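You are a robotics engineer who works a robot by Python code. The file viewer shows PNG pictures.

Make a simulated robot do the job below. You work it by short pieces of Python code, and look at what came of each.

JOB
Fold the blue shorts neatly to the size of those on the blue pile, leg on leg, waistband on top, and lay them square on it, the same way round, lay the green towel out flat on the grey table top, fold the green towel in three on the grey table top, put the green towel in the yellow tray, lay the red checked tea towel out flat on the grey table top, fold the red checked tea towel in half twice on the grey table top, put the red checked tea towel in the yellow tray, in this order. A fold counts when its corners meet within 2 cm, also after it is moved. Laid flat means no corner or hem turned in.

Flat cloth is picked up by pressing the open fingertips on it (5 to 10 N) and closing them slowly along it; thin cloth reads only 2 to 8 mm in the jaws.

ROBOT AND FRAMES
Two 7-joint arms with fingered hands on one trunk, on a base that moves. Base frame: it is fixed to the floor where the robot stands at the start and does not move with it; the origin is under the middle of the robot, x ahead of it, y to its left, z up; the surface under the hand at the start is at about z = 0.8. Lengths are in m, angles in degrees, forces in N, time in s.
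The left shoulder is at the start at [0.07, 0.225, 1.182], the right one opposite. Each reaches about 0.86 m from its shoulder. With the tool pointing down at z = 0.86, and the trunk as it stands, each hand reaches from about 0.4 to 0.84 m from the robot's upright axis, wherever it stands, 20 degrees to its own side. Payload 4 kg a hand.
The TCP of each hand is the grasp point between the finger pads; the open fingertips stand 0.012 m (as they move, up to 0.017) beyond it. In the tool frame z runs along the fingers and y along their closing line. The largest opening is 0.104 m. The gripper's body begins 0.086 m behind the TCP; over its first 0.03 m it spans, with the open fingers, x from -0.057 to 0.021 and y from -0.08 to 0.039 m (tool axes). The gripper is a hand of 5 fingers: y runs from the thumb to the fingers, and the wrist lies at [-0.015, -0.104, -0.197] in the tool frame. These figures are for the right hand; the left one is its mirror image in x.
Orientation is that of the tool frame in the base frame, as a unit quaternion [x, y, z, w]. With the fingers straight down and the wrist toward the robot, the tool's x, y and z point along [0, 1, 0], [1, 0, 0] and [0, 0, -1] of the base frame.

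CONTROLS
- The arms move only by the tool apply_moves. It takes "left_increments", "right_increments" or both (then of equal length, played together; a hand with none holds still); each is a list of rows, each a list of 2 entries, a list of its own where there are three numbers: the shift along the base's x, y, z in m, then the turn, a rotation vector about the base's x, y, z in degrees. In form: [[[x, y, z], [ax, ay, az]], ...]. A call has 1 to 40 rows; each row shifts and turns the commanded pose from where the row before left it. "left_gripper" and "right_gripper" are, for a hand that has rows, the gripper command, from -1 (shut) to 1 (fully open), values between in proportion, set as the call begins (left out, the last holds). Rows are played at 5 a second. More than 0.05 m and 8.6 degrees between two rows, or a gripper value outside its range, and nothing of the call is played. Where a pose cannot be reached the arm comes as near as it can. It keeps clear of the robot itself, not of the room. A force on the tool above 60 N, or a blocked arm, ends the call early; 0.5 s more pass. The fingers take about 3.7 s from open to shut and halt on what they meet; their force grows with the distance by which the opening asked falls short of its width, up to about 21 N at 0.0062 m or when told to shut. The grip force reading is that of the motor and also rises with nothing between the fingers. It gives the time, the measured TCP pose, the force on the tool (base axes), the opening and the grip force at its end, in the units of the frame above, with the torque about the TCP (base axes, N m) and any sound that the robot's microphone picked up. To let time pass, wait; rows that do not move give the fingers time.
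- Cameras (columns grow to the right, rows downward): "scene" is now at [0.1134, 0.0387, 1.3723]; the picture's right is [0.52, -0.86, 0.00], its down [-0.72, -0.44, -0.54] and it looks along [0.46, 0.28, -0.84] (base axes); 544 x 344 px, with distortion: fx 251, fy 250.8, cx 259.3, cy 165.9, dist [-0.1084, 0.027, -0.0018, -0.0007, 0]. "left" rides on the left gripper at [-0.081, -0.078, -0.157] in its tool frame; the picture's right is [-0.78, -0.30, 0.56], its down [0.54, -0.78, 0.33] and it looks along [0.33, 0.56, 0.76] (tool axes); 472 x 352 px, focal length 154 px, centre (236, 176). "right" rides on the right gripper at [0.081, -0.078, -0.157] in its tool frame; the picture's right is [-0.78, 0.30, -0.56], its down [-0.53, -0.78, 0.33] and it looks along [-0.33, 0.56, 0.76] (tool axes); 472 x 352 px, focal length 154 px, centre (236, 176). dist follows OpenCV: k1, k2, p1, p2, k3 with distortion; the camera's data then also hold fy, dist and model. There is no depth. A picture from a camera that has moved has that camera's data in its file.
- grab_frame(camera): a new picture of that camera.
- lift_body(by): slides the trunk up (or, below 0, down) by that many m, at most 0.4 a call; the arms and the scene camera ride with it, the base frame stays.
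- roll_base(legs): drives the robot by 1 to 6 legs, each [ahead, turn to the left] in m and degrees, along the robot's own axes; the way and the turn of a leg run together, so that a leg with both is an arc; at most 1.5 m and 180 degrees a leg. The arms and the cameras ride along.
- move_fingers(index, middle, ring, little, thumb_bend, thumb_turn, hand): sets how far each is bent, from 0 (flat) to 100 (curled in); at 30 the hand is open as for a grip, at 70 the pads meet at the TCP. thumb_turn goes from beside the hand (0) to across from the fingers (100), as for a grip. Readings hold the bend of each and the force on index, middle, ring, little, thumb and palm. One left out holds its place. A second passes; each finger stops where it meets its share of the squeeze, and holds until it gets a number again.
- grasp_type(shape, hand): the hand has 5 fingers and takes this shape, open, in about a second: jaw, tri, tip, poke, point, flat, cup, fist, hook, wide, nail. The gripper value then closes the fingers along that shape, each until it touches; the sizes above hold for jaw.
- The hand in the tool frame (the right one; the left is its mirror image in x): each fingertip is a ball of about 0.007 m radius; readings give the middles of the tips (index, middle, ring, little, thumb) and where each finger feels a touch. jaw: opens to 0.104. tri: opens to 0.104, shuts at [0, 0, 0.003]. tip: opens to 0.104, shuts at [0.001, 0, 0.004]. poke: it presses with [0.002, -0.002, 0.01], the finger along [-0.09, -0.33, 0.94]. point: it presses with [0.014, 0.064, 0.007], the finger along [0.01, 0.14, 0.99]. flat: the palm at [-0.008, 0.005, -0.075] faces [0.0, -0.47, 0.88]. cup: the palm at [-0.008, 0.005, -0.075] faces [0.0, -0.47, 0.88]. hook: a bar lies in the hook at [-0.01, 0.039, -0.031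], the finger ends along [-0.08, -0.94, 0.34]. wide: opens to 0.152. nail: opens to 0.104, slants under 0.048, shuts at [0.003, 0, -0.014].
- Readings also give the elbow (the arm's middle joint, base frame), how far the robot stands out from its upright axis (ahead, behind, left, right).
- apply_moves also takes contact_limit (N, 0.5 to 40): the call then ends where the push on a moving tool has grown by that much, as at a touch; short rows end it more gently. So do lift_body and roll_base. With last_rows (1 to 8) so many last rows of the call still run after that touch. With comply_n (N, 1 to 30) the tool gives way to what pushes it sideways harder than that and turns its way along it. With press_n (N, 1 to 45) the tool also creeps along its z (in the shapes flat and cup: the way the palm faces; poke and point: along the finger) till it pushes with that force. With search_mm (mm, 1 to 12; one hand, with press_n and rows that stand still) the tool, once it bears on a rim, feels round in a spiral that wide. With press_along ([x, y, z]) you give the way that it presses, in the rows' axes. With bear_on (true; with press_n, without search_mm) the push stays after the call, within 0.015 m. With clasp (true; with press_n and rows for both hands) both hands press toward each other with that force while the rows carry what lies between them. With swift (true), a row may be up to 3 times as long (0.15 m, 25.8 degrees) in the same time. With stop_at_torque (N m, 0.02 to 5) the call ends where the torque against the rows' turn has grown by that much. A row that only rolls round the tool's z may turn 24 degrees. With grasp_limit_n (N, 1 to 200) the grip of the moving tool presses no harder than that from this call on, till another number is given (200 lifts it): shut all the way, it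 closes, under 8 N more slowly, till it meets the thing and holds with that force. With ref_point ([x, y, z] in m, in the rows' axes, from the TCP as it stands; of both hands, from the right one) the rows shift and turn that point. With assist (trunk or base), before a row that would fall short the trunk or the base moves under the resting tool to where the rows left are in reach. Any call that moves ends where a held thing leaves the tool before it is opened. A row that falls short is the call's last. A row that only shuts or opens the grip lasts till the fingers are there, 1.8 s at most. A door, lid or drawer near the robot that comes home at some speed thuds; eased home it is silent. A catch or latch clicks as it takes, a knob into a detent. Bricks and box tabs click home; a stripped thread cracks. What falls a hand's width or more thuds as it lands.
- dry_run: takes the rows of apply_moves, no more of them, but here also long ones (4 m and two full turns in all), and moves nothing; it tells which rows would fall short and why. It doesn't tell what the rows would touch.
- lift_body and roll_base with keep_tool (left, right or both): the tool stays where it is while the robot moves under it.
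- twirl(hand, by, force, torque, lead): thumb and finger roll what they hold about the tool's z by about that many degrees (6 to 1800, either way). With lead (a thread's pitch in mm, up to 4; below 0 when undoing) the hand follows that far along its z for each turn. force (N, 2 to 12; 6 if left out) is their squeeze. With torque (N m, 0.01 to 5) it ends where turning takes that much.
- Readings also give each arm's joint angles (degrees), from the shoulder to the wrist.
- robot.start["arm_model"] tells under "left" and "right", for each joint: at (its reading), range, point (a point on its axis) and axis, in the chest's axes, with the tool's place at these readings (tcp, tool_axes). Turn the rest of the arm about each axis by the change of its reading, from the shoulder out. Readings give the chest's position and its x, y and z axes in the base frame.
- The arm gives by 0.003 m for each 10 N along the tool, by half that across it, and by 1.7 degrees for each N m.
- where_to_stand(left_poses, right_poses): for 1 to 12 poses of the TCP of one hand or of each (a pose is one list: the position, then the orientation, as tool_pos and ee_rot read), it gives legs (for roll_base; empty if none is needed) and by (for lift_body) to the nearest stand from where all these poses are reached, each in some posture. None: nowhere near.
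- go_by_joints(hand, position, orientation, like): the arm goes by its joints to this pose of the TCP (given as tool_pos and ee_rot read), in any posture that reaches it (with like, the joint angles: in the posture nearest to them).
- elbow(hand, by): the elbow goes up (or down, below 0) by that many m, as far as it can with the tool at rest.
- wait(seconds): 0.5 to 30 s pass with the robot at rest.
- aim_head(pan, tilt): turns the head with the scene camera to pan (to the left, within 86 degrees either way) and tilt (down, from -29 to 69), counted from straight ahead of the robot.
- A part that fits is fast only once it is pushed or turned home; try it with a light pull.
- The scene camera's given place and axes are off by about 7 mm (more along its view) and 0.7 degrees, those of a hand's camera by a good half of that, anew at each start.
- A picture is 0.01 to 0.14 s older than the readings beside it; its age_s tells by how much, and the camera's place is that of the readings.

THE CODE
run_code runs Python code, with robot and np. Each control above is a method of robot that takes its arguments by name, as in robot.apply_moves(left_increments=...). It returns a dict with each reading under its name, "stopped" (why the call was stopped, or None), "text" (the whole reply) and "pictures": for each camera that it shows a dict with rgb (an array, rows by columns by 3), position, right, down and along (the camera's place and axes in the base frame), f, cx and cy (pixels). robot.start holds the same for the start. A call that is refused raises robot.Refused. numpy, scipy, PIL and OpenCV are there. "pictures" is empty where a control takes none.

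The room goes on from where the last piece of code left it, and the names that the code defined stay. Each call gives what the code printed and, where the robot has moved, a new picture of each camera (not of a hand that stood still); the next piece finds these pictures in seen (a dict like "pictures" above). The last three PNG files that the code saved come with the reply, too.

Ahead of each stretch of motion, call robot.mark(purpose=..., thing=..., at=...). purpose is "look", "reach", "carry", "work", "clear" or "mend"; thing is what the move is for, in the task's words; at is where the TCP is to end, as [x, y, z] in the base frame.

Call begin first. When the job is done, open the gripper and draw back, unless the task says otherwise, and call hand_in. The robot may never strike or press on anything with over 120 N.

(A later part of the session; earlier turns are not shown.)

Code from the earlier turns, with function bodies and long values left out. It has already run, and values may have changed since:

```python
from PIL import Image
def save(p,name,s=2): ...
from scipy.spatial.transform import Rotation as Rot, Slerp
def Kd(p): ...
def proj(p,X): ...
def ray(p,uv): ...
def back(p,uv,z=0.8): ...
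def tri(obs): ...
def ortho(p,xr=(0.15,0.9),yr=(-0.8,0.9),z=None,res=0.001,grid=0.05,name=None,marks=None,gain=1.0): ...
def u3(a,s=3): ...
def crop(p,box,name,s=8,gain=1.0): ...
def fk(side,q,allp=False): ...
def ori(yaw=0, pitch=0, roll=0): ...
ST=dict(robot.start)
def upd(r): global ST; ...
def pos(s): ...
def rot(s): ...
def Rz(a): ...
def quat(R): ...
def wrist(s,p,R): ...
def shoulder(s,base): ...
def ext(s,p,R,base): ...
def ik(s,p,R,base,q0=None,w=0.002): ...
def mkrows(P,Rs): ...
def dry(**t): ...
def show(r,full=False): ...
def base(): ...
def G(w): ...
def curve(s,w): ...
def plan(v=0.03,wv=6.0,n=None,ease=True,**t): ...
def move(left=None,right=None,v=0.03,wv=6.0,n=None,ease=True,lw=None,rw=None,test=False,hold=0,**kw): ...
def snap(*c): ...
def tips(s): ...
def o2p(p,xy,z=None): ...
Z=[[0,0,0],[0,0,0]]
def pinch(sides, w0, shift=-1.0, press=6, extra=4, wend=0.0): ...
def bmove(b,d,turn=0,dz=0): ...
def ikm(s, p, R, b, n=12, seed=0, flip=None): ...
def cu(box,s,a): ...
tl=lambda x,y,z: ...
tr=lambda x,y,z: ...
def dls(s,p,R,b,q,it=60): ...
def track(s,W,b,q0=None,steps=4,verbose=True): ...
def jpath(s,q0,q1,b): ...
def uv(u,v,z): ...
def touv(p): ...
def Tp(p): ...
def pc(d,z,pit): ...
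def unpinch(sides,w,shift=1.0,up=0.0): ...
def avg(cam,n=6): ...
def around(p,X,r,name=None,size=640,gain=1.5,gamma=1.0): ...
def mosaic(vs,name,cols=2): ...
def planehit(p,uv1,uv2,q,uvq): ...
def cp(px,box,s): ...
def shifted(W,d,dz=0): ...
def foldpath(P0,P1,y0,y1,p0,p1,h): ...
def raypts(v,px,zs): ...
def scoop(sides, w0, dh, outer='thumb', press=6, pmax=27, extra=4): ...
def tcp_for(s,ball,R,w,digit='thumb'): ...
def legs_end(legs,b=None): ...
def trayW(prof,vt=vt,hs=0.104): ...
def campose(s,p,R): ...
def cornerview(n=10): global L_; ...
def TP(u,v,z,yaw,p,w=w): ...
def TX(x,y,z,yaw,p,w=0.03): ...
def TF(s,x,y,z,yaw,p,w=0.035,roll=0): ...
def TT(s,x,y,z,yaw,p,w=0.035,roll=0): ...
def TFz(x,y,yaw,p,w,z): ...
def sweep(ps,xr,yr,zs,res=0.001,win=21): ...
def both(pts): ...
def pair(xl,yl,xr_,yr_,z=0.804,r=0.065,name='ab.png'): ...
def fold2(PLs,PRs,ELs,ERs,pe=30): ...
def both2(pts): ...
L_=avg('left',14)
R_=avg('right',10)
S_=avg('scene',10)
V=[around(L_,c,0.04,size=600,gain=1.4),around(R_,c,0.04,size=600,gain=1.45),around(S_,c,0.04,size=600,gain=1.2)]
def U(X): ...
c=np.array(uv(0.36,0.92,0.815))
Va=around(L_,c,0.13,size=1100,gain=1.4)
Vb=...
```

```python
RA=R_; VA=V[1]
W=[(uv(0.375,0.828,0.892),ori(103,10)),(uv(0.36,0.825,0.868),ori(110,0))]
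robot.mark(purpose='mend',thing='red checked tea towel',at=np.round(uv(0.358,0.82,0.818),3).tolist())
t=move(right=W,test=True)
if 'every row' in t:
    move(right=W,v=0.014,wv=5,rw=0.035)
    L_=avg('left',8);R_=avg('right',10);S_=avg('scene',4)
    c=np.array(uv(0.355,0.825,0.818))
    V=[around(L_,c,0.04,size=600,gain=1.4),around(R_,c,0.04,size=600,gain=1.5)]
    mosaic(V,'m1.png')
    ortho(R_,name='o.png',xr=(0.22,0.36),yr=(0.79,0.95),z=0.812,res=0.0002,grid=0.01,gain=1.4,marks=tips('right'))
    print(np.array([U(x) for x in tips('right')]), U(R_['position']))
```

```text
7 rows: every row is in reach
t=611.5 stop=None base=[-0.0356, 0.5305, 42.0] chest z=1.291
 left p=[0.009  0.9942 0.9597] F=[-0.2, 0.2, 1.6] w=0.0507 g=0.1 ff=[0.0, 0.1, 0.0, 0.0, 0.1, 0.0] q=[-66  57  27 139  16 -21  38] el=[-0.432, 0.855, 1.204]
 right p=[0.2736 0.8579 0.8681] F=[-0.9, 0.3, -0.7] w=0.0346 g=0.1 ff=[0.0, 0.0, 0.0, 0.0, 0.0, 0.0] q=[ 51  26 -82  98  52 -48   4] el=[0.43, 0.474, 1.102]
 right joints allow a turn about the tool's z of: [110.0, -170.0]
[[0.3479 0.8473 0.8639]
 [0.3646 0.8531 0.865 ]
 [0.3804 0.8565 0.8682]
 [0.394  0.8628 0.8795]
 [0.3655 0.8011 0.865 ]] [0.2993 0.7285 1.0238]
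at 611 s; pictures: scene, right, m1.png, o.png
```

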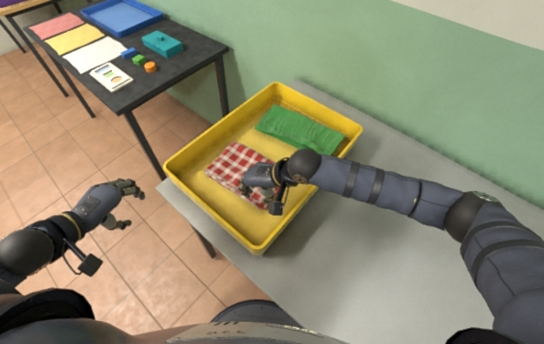

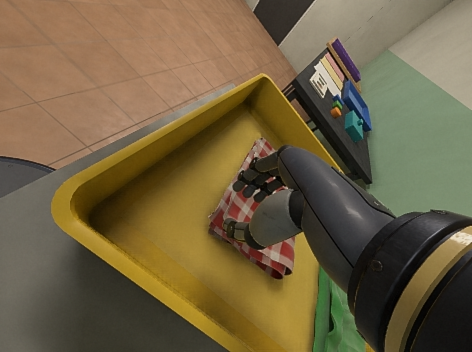

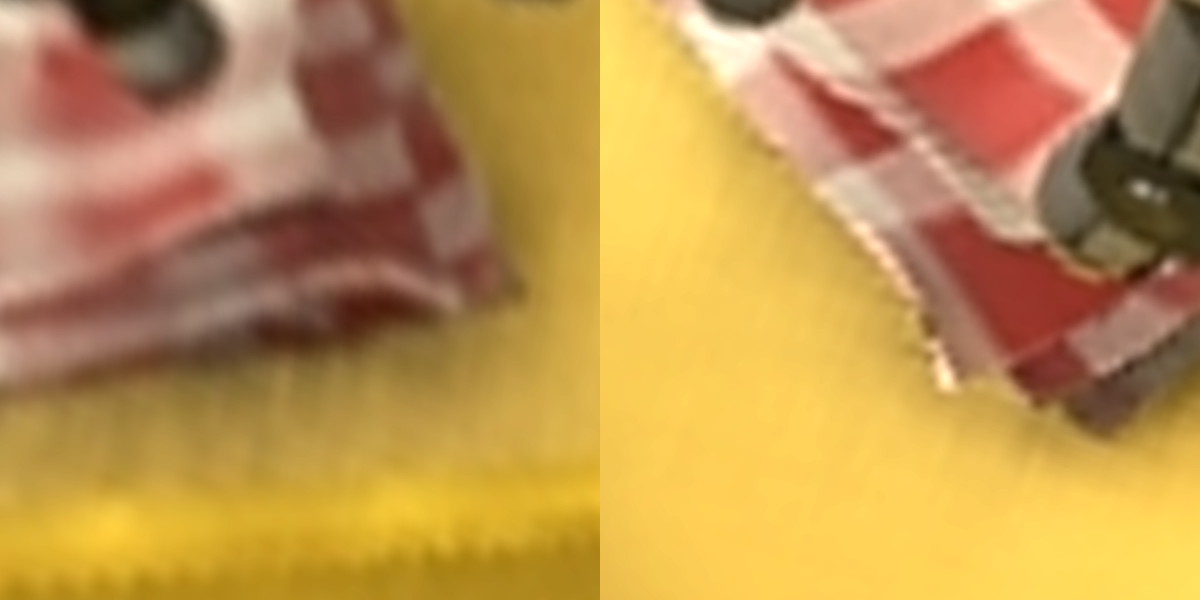

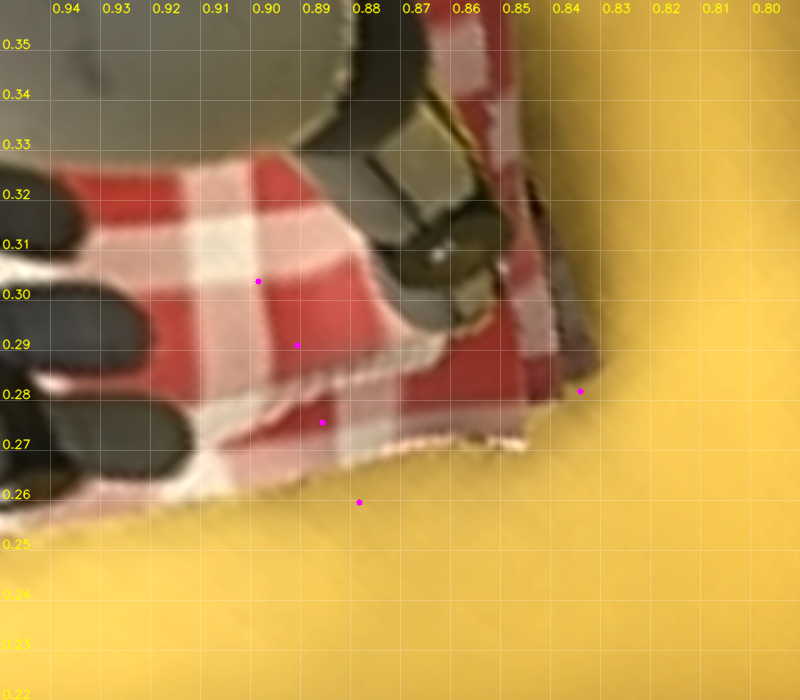

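```python
P={'d':((422,322),(397,237),(362,186)),'c':((353,465),(350,388),(458,305)),'b':((432,503),(438,408),(497,297)),'a':((505,560),(505,437),(525,292))}
for k,(a_,b_,l_) in P.items():
    X,e=tri([(VA,a_),(V[1],b_)]); X2,e2=tri([(V[0],l_),(V[1],b_)]); print(k,U(X),np.round(e[0],4),' LR',U(X2),np.round(e2[0],4))
for z in (0.807,0.812,0.817,0.822,0.827):
    print(z,{k:U(back(V[1],[p[1]],z)[0])[:2].round(3).tolist() for k,p in P.items()})
# floor height check: index tip seen by the left camera
print(proj(V[0],tips('right')[0]),proj(V[1],tips('right')[4]))
```

```text
d [0.3688 0.8239 0.8238] 0.0007  LR [0.3649 0.8179 0.8313] 0.0029
c [0.3566 0.8144 0.8084] 0.0003  LR [0.3519 0.8071 0.82  ] 0.0031
b [0.3643 0.8048 0.8111] 0.0005  LR [0.3615 0.8005 0.8139] 0.0039
a [0.3745 0.8014 0.7967] 0.0006  LR [0.369  0.7948 0.8083] 0.0036
0.807 {'d': [0.375, 0.832], 'c': [0.357, 0.815], 'b': [0.366, 0.806], 'a': [0.372, 0.798]}
0.812 {'d': [0.374, 0.83], 'c': [0.356, 0.813], 'b': [0.364, 0.805], 'a': [0.37, 0.797]}
0.817 {'d': [0.372, 0.828], 'c': [0.355, 0.811], 'b': [0.363, 0.803], 'a': [0.368, 0.795]}
0.822 {'d': [0.37, 0.825], 'c': [0.353, 0.809], 'b': [0.362, 0.801], 'a': [0.367, 0.794]}
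0.827 {'d': [0.368, 0.823], 'c': [0.352, 0.807], 'b': [0.36, 0.799], 'a': [0.365, 0.792]}
[[129.5213  52.5608]] [[499.1874 218.9156]]
at 611 s; pictures: none, as the robot has not moved
```

```python
from scipy.optimize import least_squares
ft=np.array(ST['right_fingertips']); print(ft)
def solve2(I,T,roll,ft):
    def f(x):
        R=ori(x[3],x[4],0)@Rot.from_euler('y',roll,degrees=True).as_matrix()
        return np.r_[x[:3]+R@ft[0]-I,x[:3]+R@ft[4]-T]
    r=least_squares(f,np.r_[(np.array(I)+T)/2,102,0]); x=r.x
    return x[:3],ori(x[3],x[4],0)@Rot.from_euler('y',roll,degrees=True).as_matrix(),x,r.fun
I=np.array(uv(0.358,0.848,0.816));T=np.array(uv(0.369,0.799,0.816))
for rl in (24,-24):
    p,R,x,e=solve2(I,T,rl,ft); print(rl,x.round(3),e.round(4)); print(np.array([U(p+R@t) for t in ft]),U(campose('right',p,R)['position']))
```

```text
[[ 0.0062  0.0238  0.0043]
 [-0.0115  0.0253  0.0033]
 [-0.0276  0.0247  0.0002]
 [-0.0424  0.0276 -0.011 ]
 [ 0.0005 -0.0253  0.0029]]
24 [  0.282   0.858   0.818 101.797  -1.212] [ 0.0001 -0.0004  0.     -0.0001  0.0004 -0.    ]
[[0.3582 0.848  0.816 ]
 [0.3746 0.8511 0.8097]
 [0.3905 0.852  0.806 ]
 [0.4082 0.8569 0.8101]
 [0.3691 0.7997 0.816 ]] [0.3657 0.7502 0.9959]
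-24 [  0.279   0.857   0.821 103.124   4.189] [ 0.0001 -0.0004 -0.     -0.0001  0.0004  0.    ]
[[0.3582 0.848  0.816 ]
 [0.3738 0.8509 0.8242]
 [0.3873 0.8513 0.8335]
 [0.3959 0.8541 0.8499]
 [0.3691 0.7997 0.816 ]] [0.2393 0.7218 0.9252]
at 611 s; pictures: none, as the robot has not moved
```

```python
p,R,x,e=solve2(I,T,-21,ft)
W=[(p+[0,0,0.022],R),(p+[0,0,0.001],R)]
t=move(right=W,test=True)
if 'every row' in t:
    move(right=W,v=0.009,wv=5)
    show(robot.apply_moves(right_increments=[Z]*4,press_n=5,press_along=[0,0,-1]))
    print(np.array([U(x) for x in tips('right')]))
    L_=avg('left',6);R_=avg('right',6)
    V=[around(L_,c,0.05,size=600,gain=1.4),around(R_,c,0.05,size=600,gain=1.6)]
    mosaic(V,'m1.png')
```

```text
7 rows: every row is in reach
t=613.5 stop=None base=[-0.0356, 0.5305, 42.0] chest z=1.291
 left p=[0.009  0.9943 0.9598] F=[-0.3, 0.3, 1.7] w=0.0507 g=0.1 ff=[0.0, 0.0, 0.0, 0.0, 0.0, 0.0] q=[-66  57  27 139  16 -21  38] el=[-0.432, 0.855, 1.204]
 right p=[0.2797 0.8572 0.8221] F=[-0.1, 0.0, -0.9] w=0.0346 g=0.0 ff=[0.0, 0.1, 0.0, 0.0, 0.0, 0.0] q=[ 38  23 -83 101   6 -53  22] el=[0.385, 0.455, 1.048]
 right joints allow a turn about the tool's z of: [90.0, -170.0]
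t=614.8 stop=None base=[-0.0356, 0.5305, 42.0] chest z=1.291
 left p=[0.0086 0.9939 0.9598] F=[-0.1, 0.0, 1.6] w=0.0507 g=0.1 ff=[0.0, 0.1, 0.0, 0.0, 0.1, 0.0] q=[-66  57  27 139  16 -21  38] el=[-0.432, 0.855, 1.204]
 right p=[0.2785 0.8578 0.8173] F=[-0.5, 0.3, 6.8] w=0.0338 g=0.1 ff=[0.0, 0.0, 0.0, 0.1, 4.2, 0.1] q=[ 38  23 -83 100   6 -52  22] el=[0.382, 0.455, 1.045]
 right joints allow a turn about the tool's z of: [90.0, -160.0]
[[0.3575 0.8486 0.8126]
 [0.3734 0.8515 0.82  ]
 [0.3874 0.852  0.8286]
 [0.3969 0.8551 0.8445]
 [0.3703 0.8011 0.814 ]]
at 619 s; pictures: scene, right, m1.png
```

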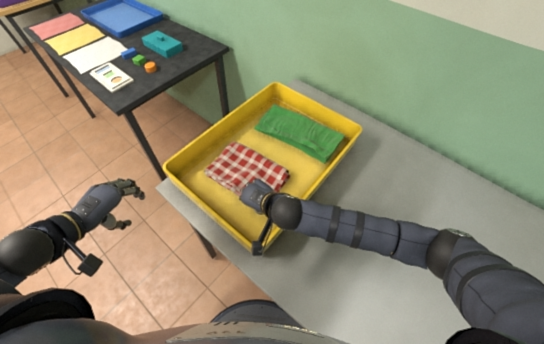

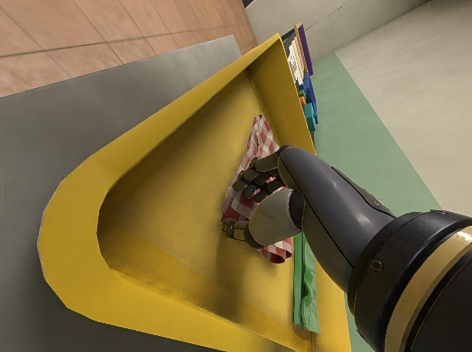

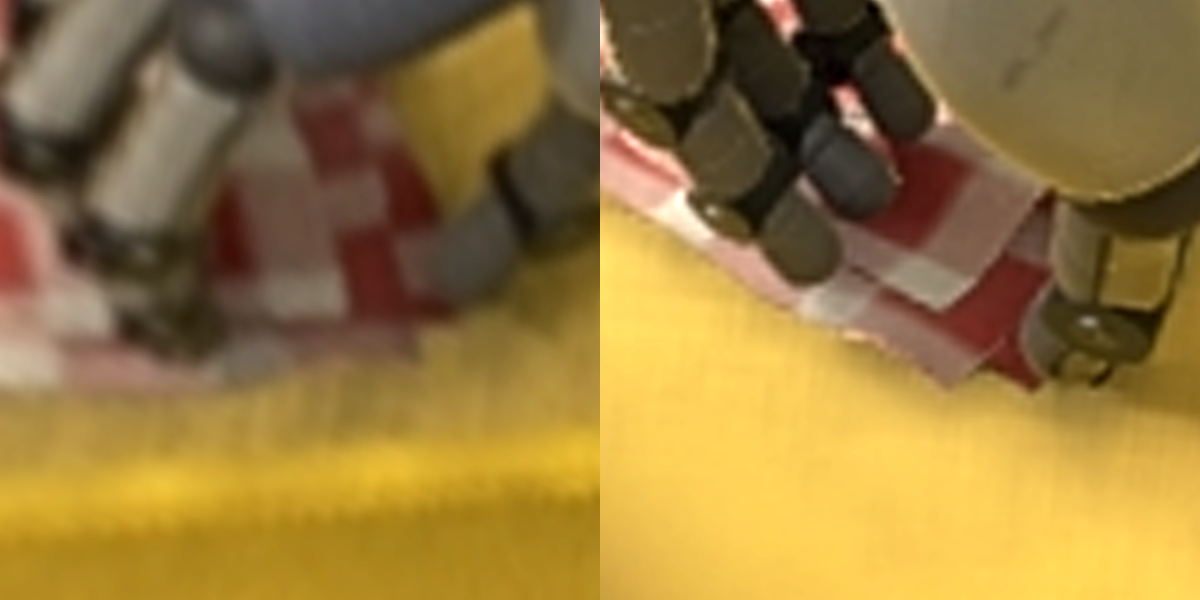

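```python
R=rot('right'); y=R[:,1].copy(); y[2]=0; y/=np.linalg.norm(y)
rt=np.array([y[1],-y[0],0])
n=4; d=(-y*0.006+rt*0.0017)/n
robot.mark(purpose='mend',thing='red checked tea towel',at=np.round(pos('right')+d*n,3).tolist())
show(robot.apply_moves(right_increments=[[d.tolist(),[0,0,-4.5/n]]]*n+[Z]*2,right_gripper=G(0.022),press_n=6,press_along=[0,0,-1]))
print(np.array([U(x) for x in tips('right')]))
L_=avg('left',4);R_=avg('right',4)
V=[around(L_,c,0.05,size=600,gain=1.5),around(R_,c,0.05,size=600,gain=1.8)]
V+=[around(L_,np.array(uv(0.40,0.92,0.815)),0.15,size=600,gain=1.4),around(avg('scene',2),np.array(uv(0.42,0.92,0.815)),0.15,size=600,gain=1.25)]
mosaic(V,'m1.png')
```

```text
t=620.3 stop=None base=[-0.0356, 0.5305, 42.0] chest z=1.291
 left p=[0.0084 0.9938 0.96  ] F=[0.1, 0.3, 1.8] w=0.0507 g=0.1 ff=[0.0, 0.1, 0.0, 0.0, 0.0, 0.1] q=[-66  57  27 139  16 -21  38] el=[-0.432, 0.855, 1.204]
 right p=[0.2809 0.8526 0.8169] F=[-1.6, 1.0, 7.1] w=0.0153 g=1.0 ff=[0.0, 0.0, 0.1, 0.1, 0.0, 0.0] q=[ 35  22 -81 100   2 -55  26] el=[0.374, 0.449, 1.037]
 right joints allow a turn about the tool's z of: [90.0, -170.0]
[[0.3625 0.833  0.8135]
 [0.3773 0.835  0.8189]
 [0.3912 0.831  0.8274]
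 [0.4019 0.8321 0.8444]
 [0.3677 0.809  0.8142]]
at 620 s; pictures: scene, right, m1.png
```

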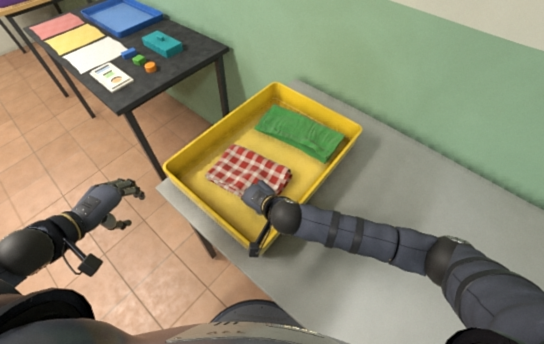

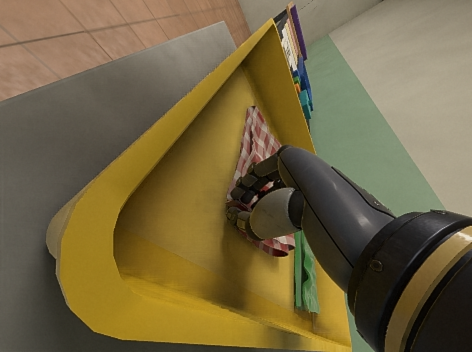

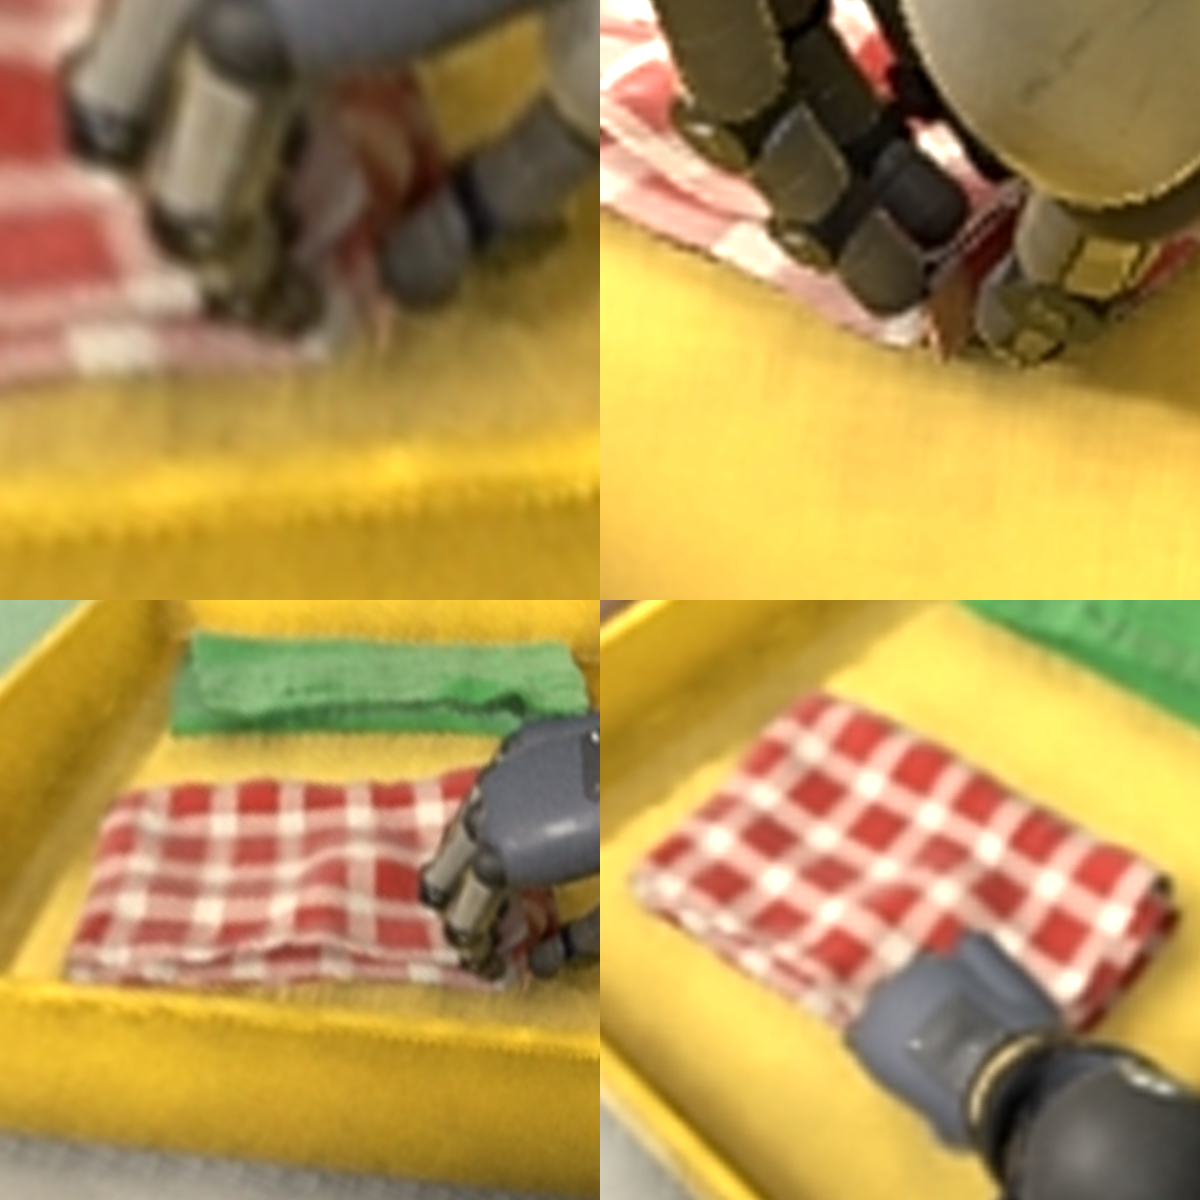

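```python
R=rot('right'); y=R[:,1].copy(); y[2]=0; y/=np.linalg.norm(y); rt=np.array([y[1],-y[0],0])
I0=tips('right')[0]
R2=Rot.from_rotvec(np.radians(-7)*rt).as_matrix()@R
fto=np.array([0.0062,0.0265,0.0043])
p2=I0+[0,0,0.0005]-R2@fto
print(U(p2+R2@np.array([0.0005,-0.028,0.003])),U(p2+R2@fto))
robot.mark(purpose='mend',thing='red checked tea towel',at=np.round(p2,3).tolist())
move(right=[(p2,R2)],n=5,ease=False,rw=0.04,hold=1)
print(np.array([U(x) for x in tips('right')]))
L_=avg('left',4);R_=avg('right',4)
V=[around(L_,c,0.05,size=600,gain=1.5),around(R_,c,0.05,size=600,gain=1.8)]
mosaic(V,'m1.png')
```

```text
[0.3697 0.779  0.82  ] [0.3625 0.833  0.814 ]
t=622.0 stop=None base=[-0.0356, 0.5305, 42.0] chest z=1.291
 left p=[0.0086 0.9939 0.96  ] F=[-0.4, 0.4, 1.7] w=0.0507 g=0.1 ff=[0.1, 0.0, 0.0, 0.1, 0.0, 0.0] q=[-66  57  27 139  16 -21  38] el=[-0.432, 0.855, 1.204]
 right p=[0.2843 0.8402 0.8202] F=[-0.2, 1.4, 5.8] w=0.0413 g=0.0 ff=[0.0, 0.1, 0.0, 0.1, 0.0, 0.0] q=[ 38  22 -82 101   9 -62  22] el=[0.382, 0.462, 1.046]
 right joints allow a turn about the tool's z of: [90.0, -160.0]
[[0.3631 0.8368 0.8126]
 [0.3791 0.8339 0.8191]
 [0.3938 0.8366 0.8287]
 [0.4019 0.8388 0.8444]
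 [0.3717 0.7794 0.8194]]
at 622 s; pictures: scene, right, m1.png
```

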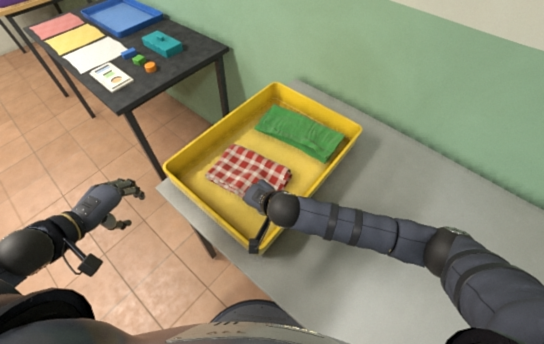

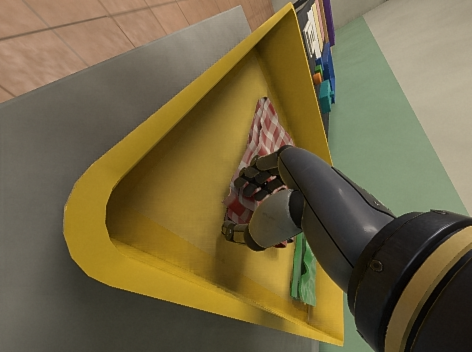

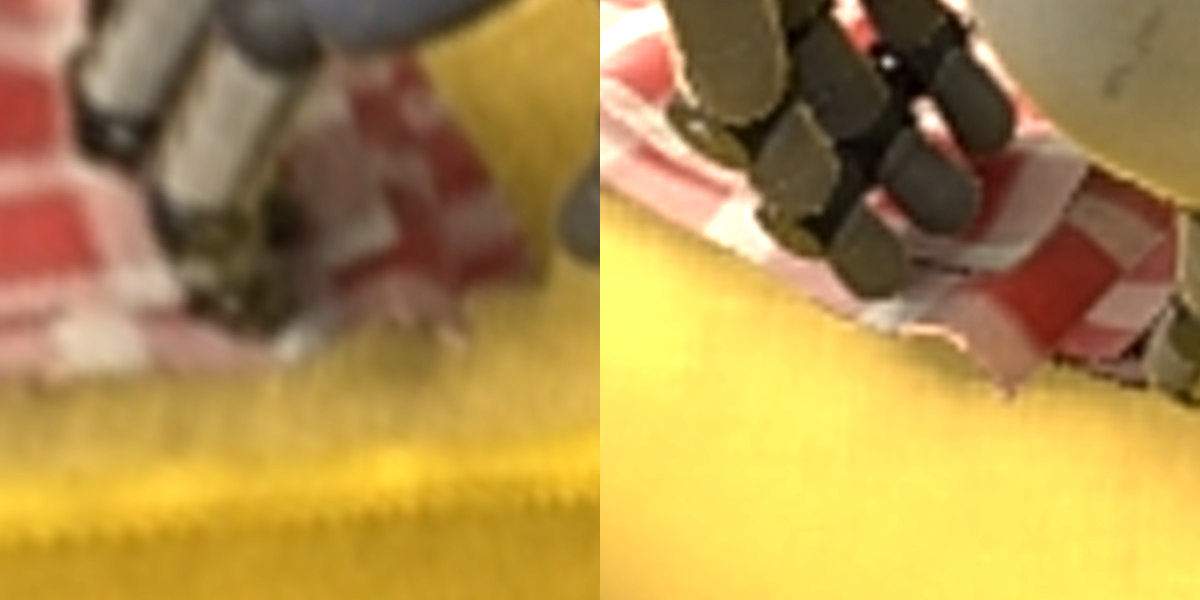

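```python
p=pos('right');R=rot('right')
W=[(p+[0,0,0.025],R),(uv(0.39,0.83,0.89),ori(98,12))]
robot.mark(purpose='mend',thing='red checked tea towel',at=np.round(uv(0.39,0.83,0.89),3).tolist())
move(right=W,v=0.013,wv=5)
L_=avg('left',12);R_=avg('right',10);S_=avg('scene',8)
c=np.array(uv(0.362,0.81,0.818))
V=[around(L_,c,0.04,size=600,gain=1.45),around(R_,c,0.04,size=600,gain=1.5),around(L_,np.array(uv(0.38,0.92,0.815)),0.14,size=600,gain=1.4),around(R_,np.array(uv(0.42,0.88,0.815)),0.12,size=600,gain=1.5)]
mosaic(V,'m1.png')
```

```text
t=624.2 stop=None base=[-0.0356, 0.5305, 42.0] chest z=1.291
 left p=[0.0091 0.9942 0.9598] F=[-0.4, 0.8, 1.7] w=0.0507 g=0.1 ff=[0.1, 0.0, 0.0, 0.0, 0.0, 0.0] q=[-66  57  27 139  16 -21  38] el=[-0.432, 0.855, 1.204]
 right p=[0.3048 0.8647 0.8872] F=[0.6, 0.2, -1.0] w=0.0398 g=0.0 ff=[0.0, 0.1, 0.0, 0.1, 0.0, 0.0] q=[ 42  31 -73 103  37 -42  15] el=[0.419, 0.427, 1.078]
 right joints allow a turn about the tool's z of: [100.0, -190.0]
at 624 s; pictures: scene, right, m1.png
```

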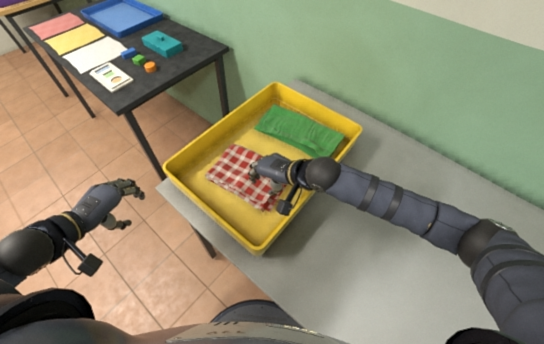

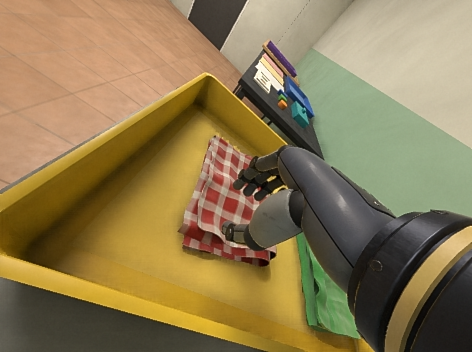

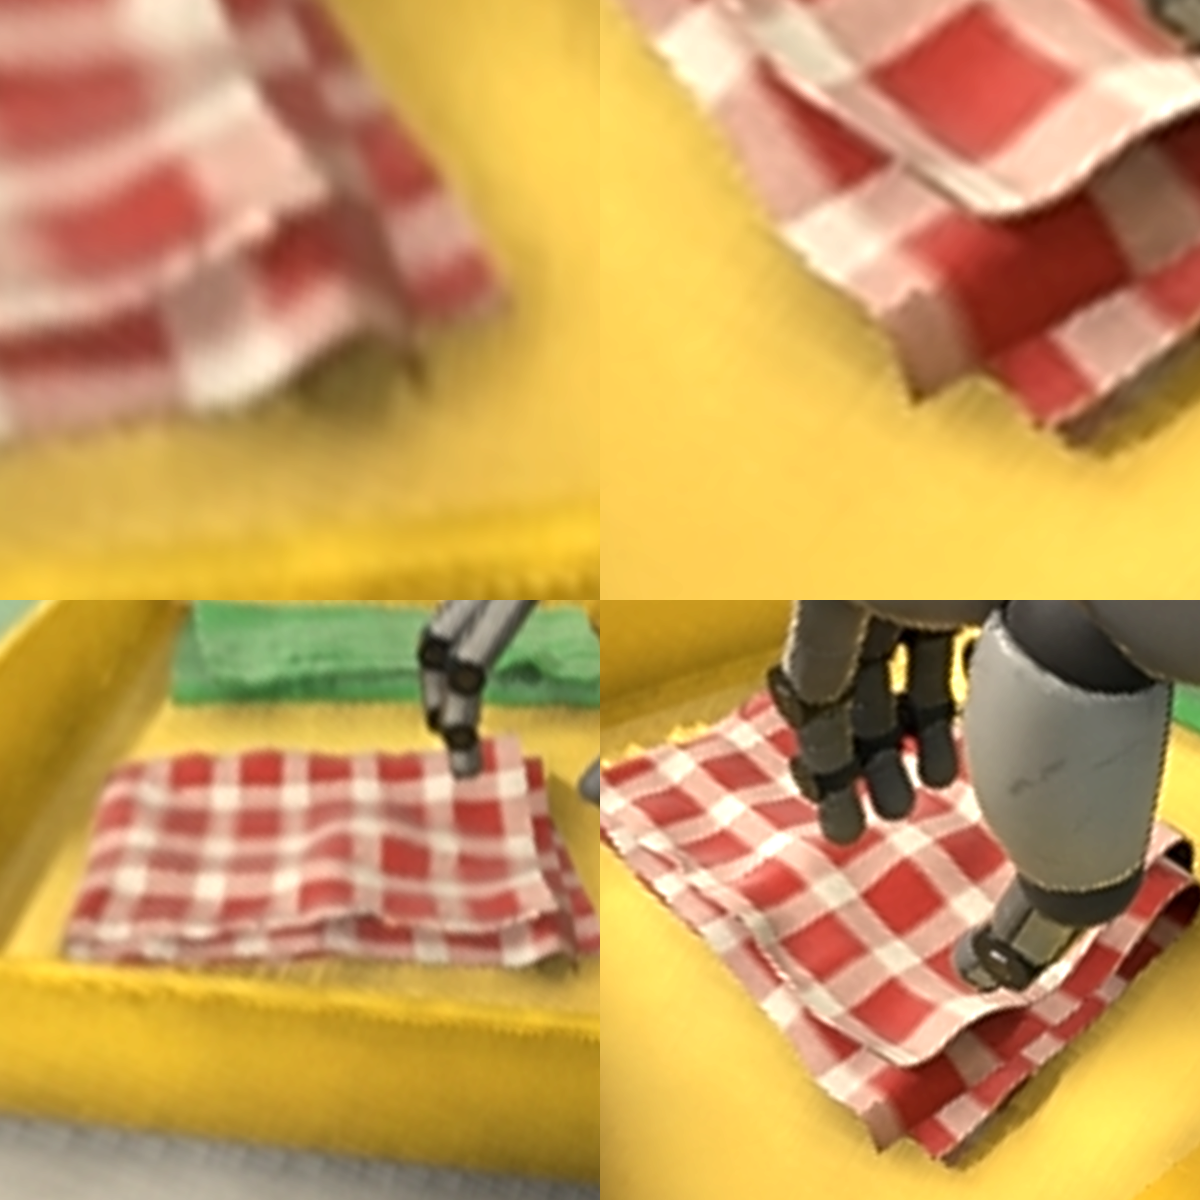

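```python
P={'d':((385,210),(322,195)),'c':((315,405),(420,400)),'b':((440,428),(508,312))}
for k,(b_,l_) in P.items():
    X2,e2=tri([(V[0],l_),(V[1],b_)]); print(k,U(X2),np.round(e2[0],4))
for z in (0.807,0.81): print('a',U(back(V[1],[(485,450)],z)[0]))
Vb=[around(S_,np.array(uv(0.42,0.90,0.815)),0.15,size=600,gain=1.25),around(R_,np.array(uv(0.47,0.81,0.815)),0.06,size=600,gain=1.7)]
mosaic(Vb,'m1.png')
ortho(R_,name='o.png',xr=(0.22,0.46),yr=(0.79,1.1),z=0.818,res=0.0003,grid=0.02,gain=1.4)
```

```text
d [0.3731 0.8081 0.8297] 0.0034
c [0.3574 0.7976 0.8051] 0.0034
b [0.3687 0.7839 0.8105] 0.0044
a [0.376  0.7834 0.807 ]
a [0.3751 0.7825 0.81  ]
at 624 s; pictures: m1.png, o.png
```

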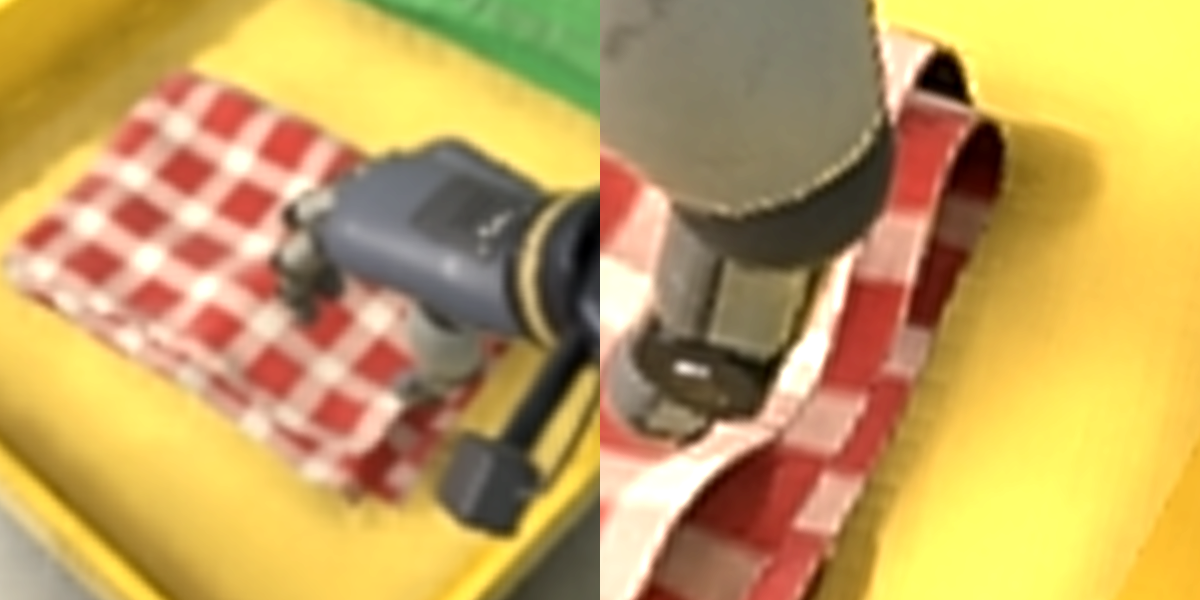

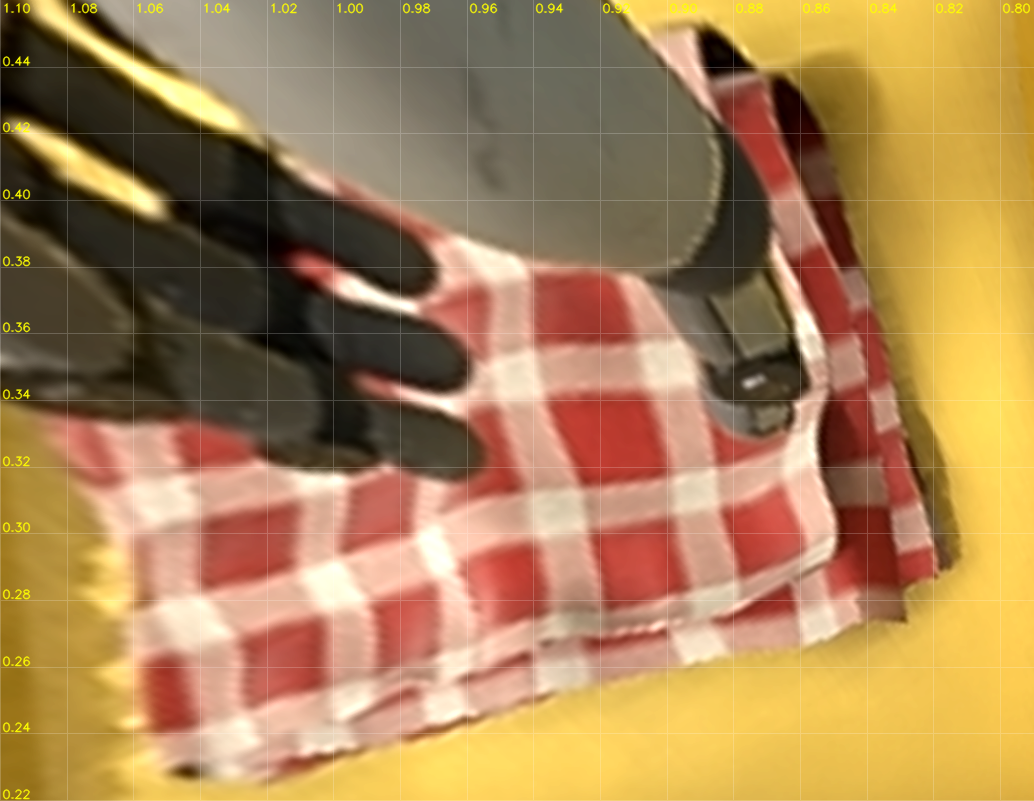

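```python
W=[(uv(0.21,1.02,0.955),ori(8,20)),(uv(0.33,1.05,0.925),ori(-15,22))]
robot.mark(purpose='mend',thing='red checked tea towel',at=np.round(uv(0.37,1.05,0.825),3).tolist())
t=move(left=W,test=True)
track('left',W+[(uv(0.36,1.06,0.825),ori(-30,0)),(uv(0.36,1.06,0.825),ori(-55,0))],base(),steps=6)
if 'every row' in t:
    move(left=W,v=0.024,wv=6)
    L_=avg('left',10);S_=avg('scene',4)
    cf=np.array(uv(0.355,1.01,0.815))
    V=[around(L_,cf,0.05,size=600,gain=1.5),around(L_,np.array(uv(0.38,0.92,0.815)),0.14,size=600,gain=1.5),around(R_,cf,0.05,size=600,gain=1.5),around(S_,cf,0.06,size=600,gain=1.25)]
    mosaic(V,'m1.png'); print(U(L_['position']))
```

```text
10 rows: every row is in reach
   left [0.1  1.04 0.96] [-12  79 -19 122  51 -14  13] err 0.000/0.000 ext 0.35 elbow [-0.35  0.99  1.22]
   left [0.22 1.08 0.92] [ 28  52 -39  87 106 -43 -61] err 0.000/0.000 ext 0.49 elbow [-0.22  1.01  1.11]
   left [0.25 1.09 0.82] [ 45  34 -53  59  91 -60 -69] err 0.000/0.000 ext 0.58 elbow [-0.1   1.01  1.1 ]
   left [0.25 1.09 0.82] [ 53  25 -55  39  94 -77 -99] err 0.000/0.000 ext 0.62 elbow [-0.03  1.01  1.12]
t=627.2 stop=None base=[-0.0356, 0.5305, 42.0] chest z=1.291
 left p=[0.2214 1.0784 0.9249] F=[0.8, 1.0, 0.9] w=0.0507 g=0.1 ff=[0.0, 0.0, 0.0, 0.1, 0.0, 0.1] q=[ 32  56 -47  88 112 -38 -63] el=[-0.221, 1.02, 1.131]
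 right p=[0.3045 0.8648 0.8869] F=[-0.2, 0.8, -1.1] w=0.0398 g=0.2 ff=[0.0, 0.0, 0.0, 0.0, 0.1, 0.0] q=[ 43  31 -74 103  37 -41  16] el=[0.421, 0.428, 1.081]
 left joints allow a turn about the tool's z of: [140.0, -10.0]
[0.1789 1.0215 1.0417]
at 627 s; pictures: scene, left, m1.png
```

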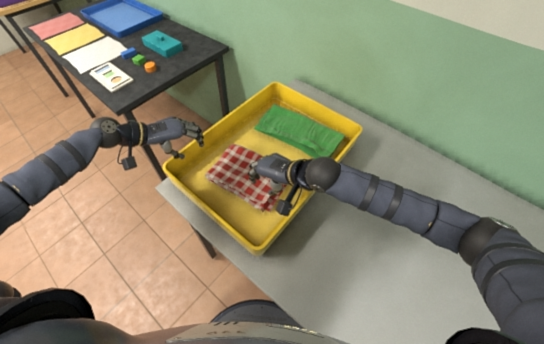

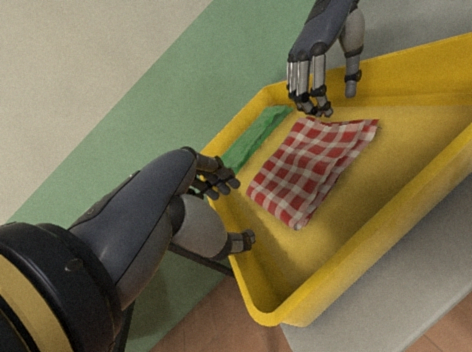

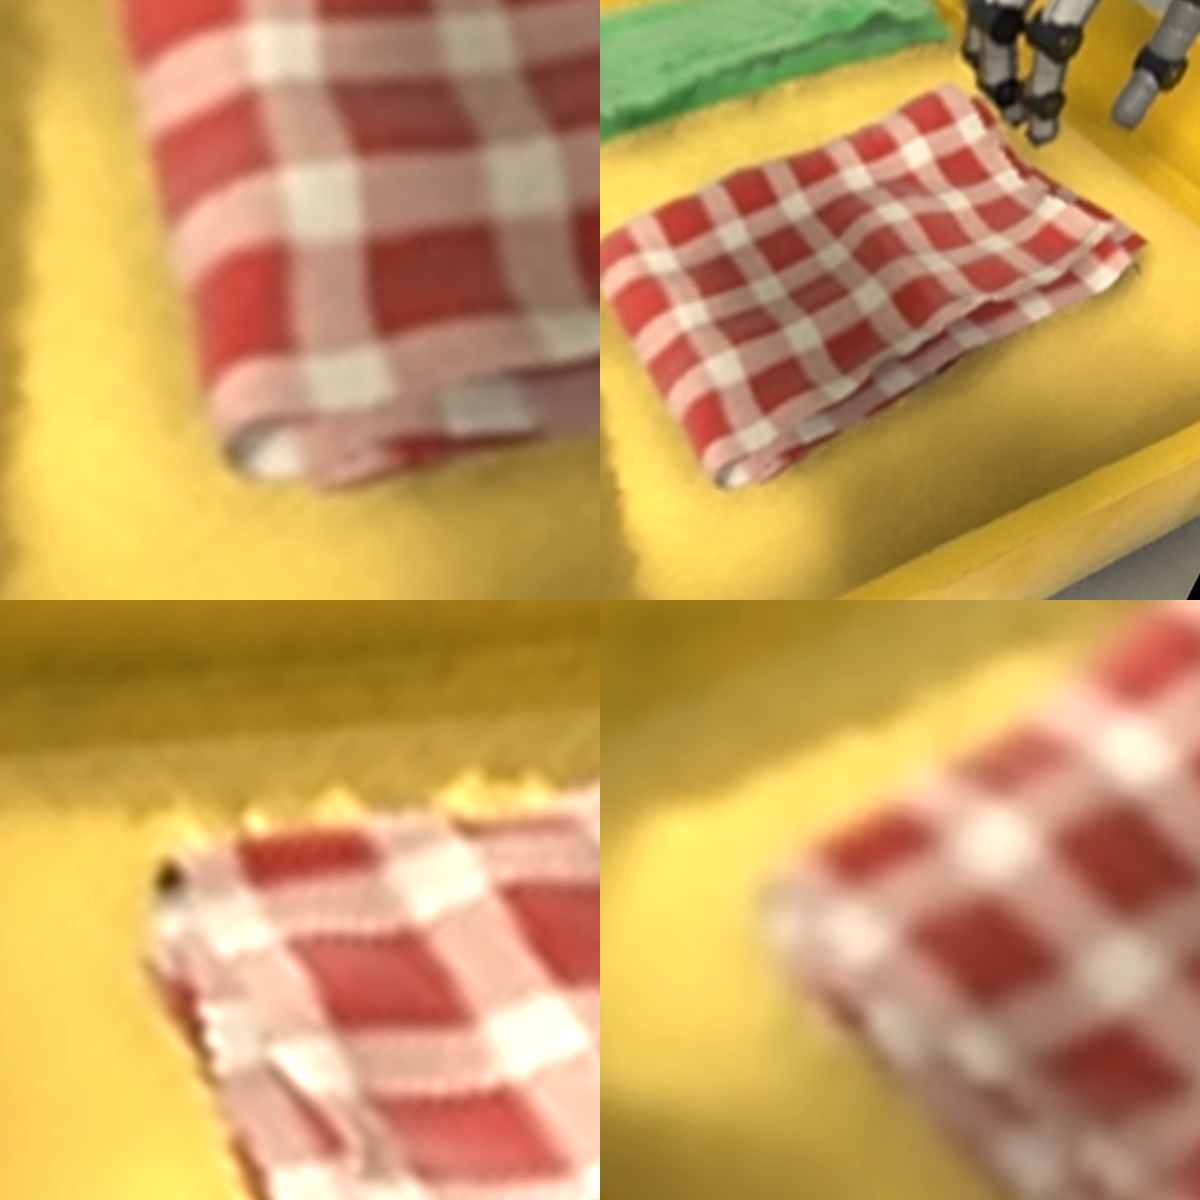

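```python
print('flap end',[U(x) for x in back(V[0],[(212,425),(190,300),(160,170)],0.817)])
print('lower end',[U(x) for x in back(V[0],[(300,484),(520,440)],0.808)])
print('tri flap corner',[U(tri([(V[0],(232,450)),(V[2],(168,280))])[0]),tri([(V[0],(232,450)),(V[2],(168,280))])[1]])
wl=0.07
def TTu(u,v,z,yaw,p): return TT('left',*uv(u,v,z),yaw,p,w=wl)
def TFu(u,v,z,yaw,p): return TF('right',*uv(u,v,z),yaw,p,w=0.06)
WL=[TTu(0.355,1.052,0.87,-28,22),TTu(0.37,1.05,0.8205,-32,22)]
WR=[TFu(0.37,0.866,0.85,100,-6),TFu(0.37,0.866,0.8175,100,-8)]
move(left=WL+[TTu(0.37,1.0,0.8205,-32,22)],right=WR+[TFu(0.37,0.85,0.8165,100,-8)],test=True)
for s,W in (('left',WL),('right',WR)):
    print(U(campose(s,*W[-1])['position']),U(wrist(s,*W[-1])))
ortho(L_,name='o.png',xr=(0.19,0.33),yr=(0.97,1.13),z=0.815,res=0.0002,grid=0.01,gain=1.5,marks=[uv(0.37,v,0) for v in (1.05,1.03,1.01,1.0)])
```

```text
flap end [array([0.3296, 1.0258, 0.817 ]), array([0.3546, 1.0286, 0.817 ]), array([0.3839, 1.0332, 0.817 ])]
lower end [array([0.3235, 1.0123, 0.808 ]), array([0.3296, 0.9763, 0.808 ])]
tri flap corner [array([0.3323, 1.0237, 0.81  ]), [np.float64(0.0026030203813690307), np.float64(0.0026030203813691916)]]
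9 rows: every row is in reach
[0.2473 1.0434 0.9551] [0.2753 1.1432 0.9824]
[0.2935 0.7686 0.993 ] [0.3907 0.7554 1.0362]
at 627 s; pictures: scene, o.png
```

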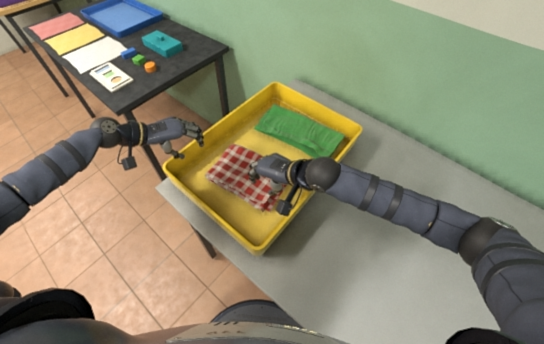

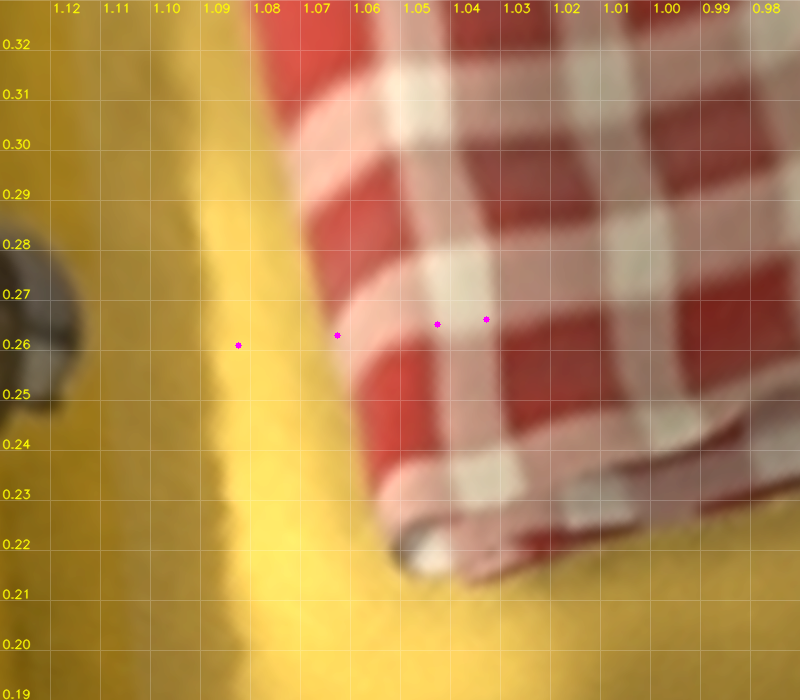

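```python
WL=[TTu(0.345,1.052,0.868,-28,22),TTu(0.351,1.049,0.8155,-32,22)]
WR=[TFu(0.37,0.868,0.85,103,-6),TFu(0.37,0.868,0.8175,103,-8)]
robot.mark(purpose='mend',thing='red checked tea towel',at=np.round(WL[-1][0],3).tolist())
move(left=WL,right=WR,v=0.014,wv=5,lw=wl,rw=0.06)
show(robot.apply_moves(right_increments=[Z]*4,press_n=4,press_along=[0,0,-1]))
print(np.array([U(x) for x in tips('left')]));print(np.array([U(x) for x in tips('right')]))
def look4(name='m1.png'):
    global L_,R_,V
    L_=avg('left',5);R_=avg('right',5)
    V=[around(L_,np.array(uv(0.35,1.015,0.817)),0.05,size=600,gain=1.6),around(L_,np.array(uv(0.365,0.81,0.815)),0.05,size=600,gain=1.6),
       around(R_,np.array(uv(0.365,0.81,0.815)),0.05,size=600,gain=1.7),around(L_,np.array(uv(0.37,0.92,0.815)),0.13,size=600,gain=1.6)]
    mosaic(V,name)
look4()
```

```text
t=629.8 stop=None base=[-0.0356, 0.5305, 42.0] chest z=1.291
 left p=[0.2748 1.0595 0.8337] F=[1.6, 1.4, 1.1] w=0.0694 g=0.1 ff=[0.1, 0.0, 0.0, 0.0, 0.1, 0.1] q=[ 39  34 -47  54 116 -59 -92] el=[-0.105, 0.997, 1.079]
 right p=[0.2855 0.8647 0.8264] F=[0.9, -0.4, 0.9] w=0.0577 g=0.1 ff=[0.1, 0.0, 0.0, 0.1, 0.0, 0.0] q=[ 49  20 -81  89  47 -55   9] el=[0.408, 0.5, 1.084]
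 left joints allow a turn about the tool's z of: [40.0, -40.0] | right joints allow a turn about the tool's z of: [110.0, -100.0]
t=631.0 stop=None base=[-0.0356, 0.5305, 42.0] chest z=1.291
 left p=[0.2748 1.0595 0.8339] F=[1.8, 1.5, 1.4] w=0.0694 g=0.1 ff=[0.0, 0.1, 0.0, 0.1, 0.0, 0.0] q=[ 39  34 -47  54 116 -59 -92] el=[-0.105, 0.997, 1.079]
 right p=[0.2849 0.8647 0.8244] F=[1.9, 0.1, 2.6] w=0.0593 g=0.0 ff=[0.0, 0.0, 0.0, 0.1, 0.0, 0.0] q=[ 48  20 -81  88  47 -54   9] el=[0.407, 0.5, 1.083]
 right joints allow a turn about the tool's z of: [110.0, -100.0]
[[0.409  0.9966 0.8465]
 [0.4203 1.0102 0.8459]
 [0.43   1.0242 0.8491]
 [0.4357 1.0383 0.8624]
 [0.3513 1.0499 0.8153]]
[[0.3613 0.8658 0.8158]
 [0.3784 0.8679 0.8155]
 [0.3947 0.8704 0.8198]
 [0.409  0.8762 0.8307]
 [0.376  0.793  0.827 ]]
at 631 s; pictures: scene, right, left, m1.png
```

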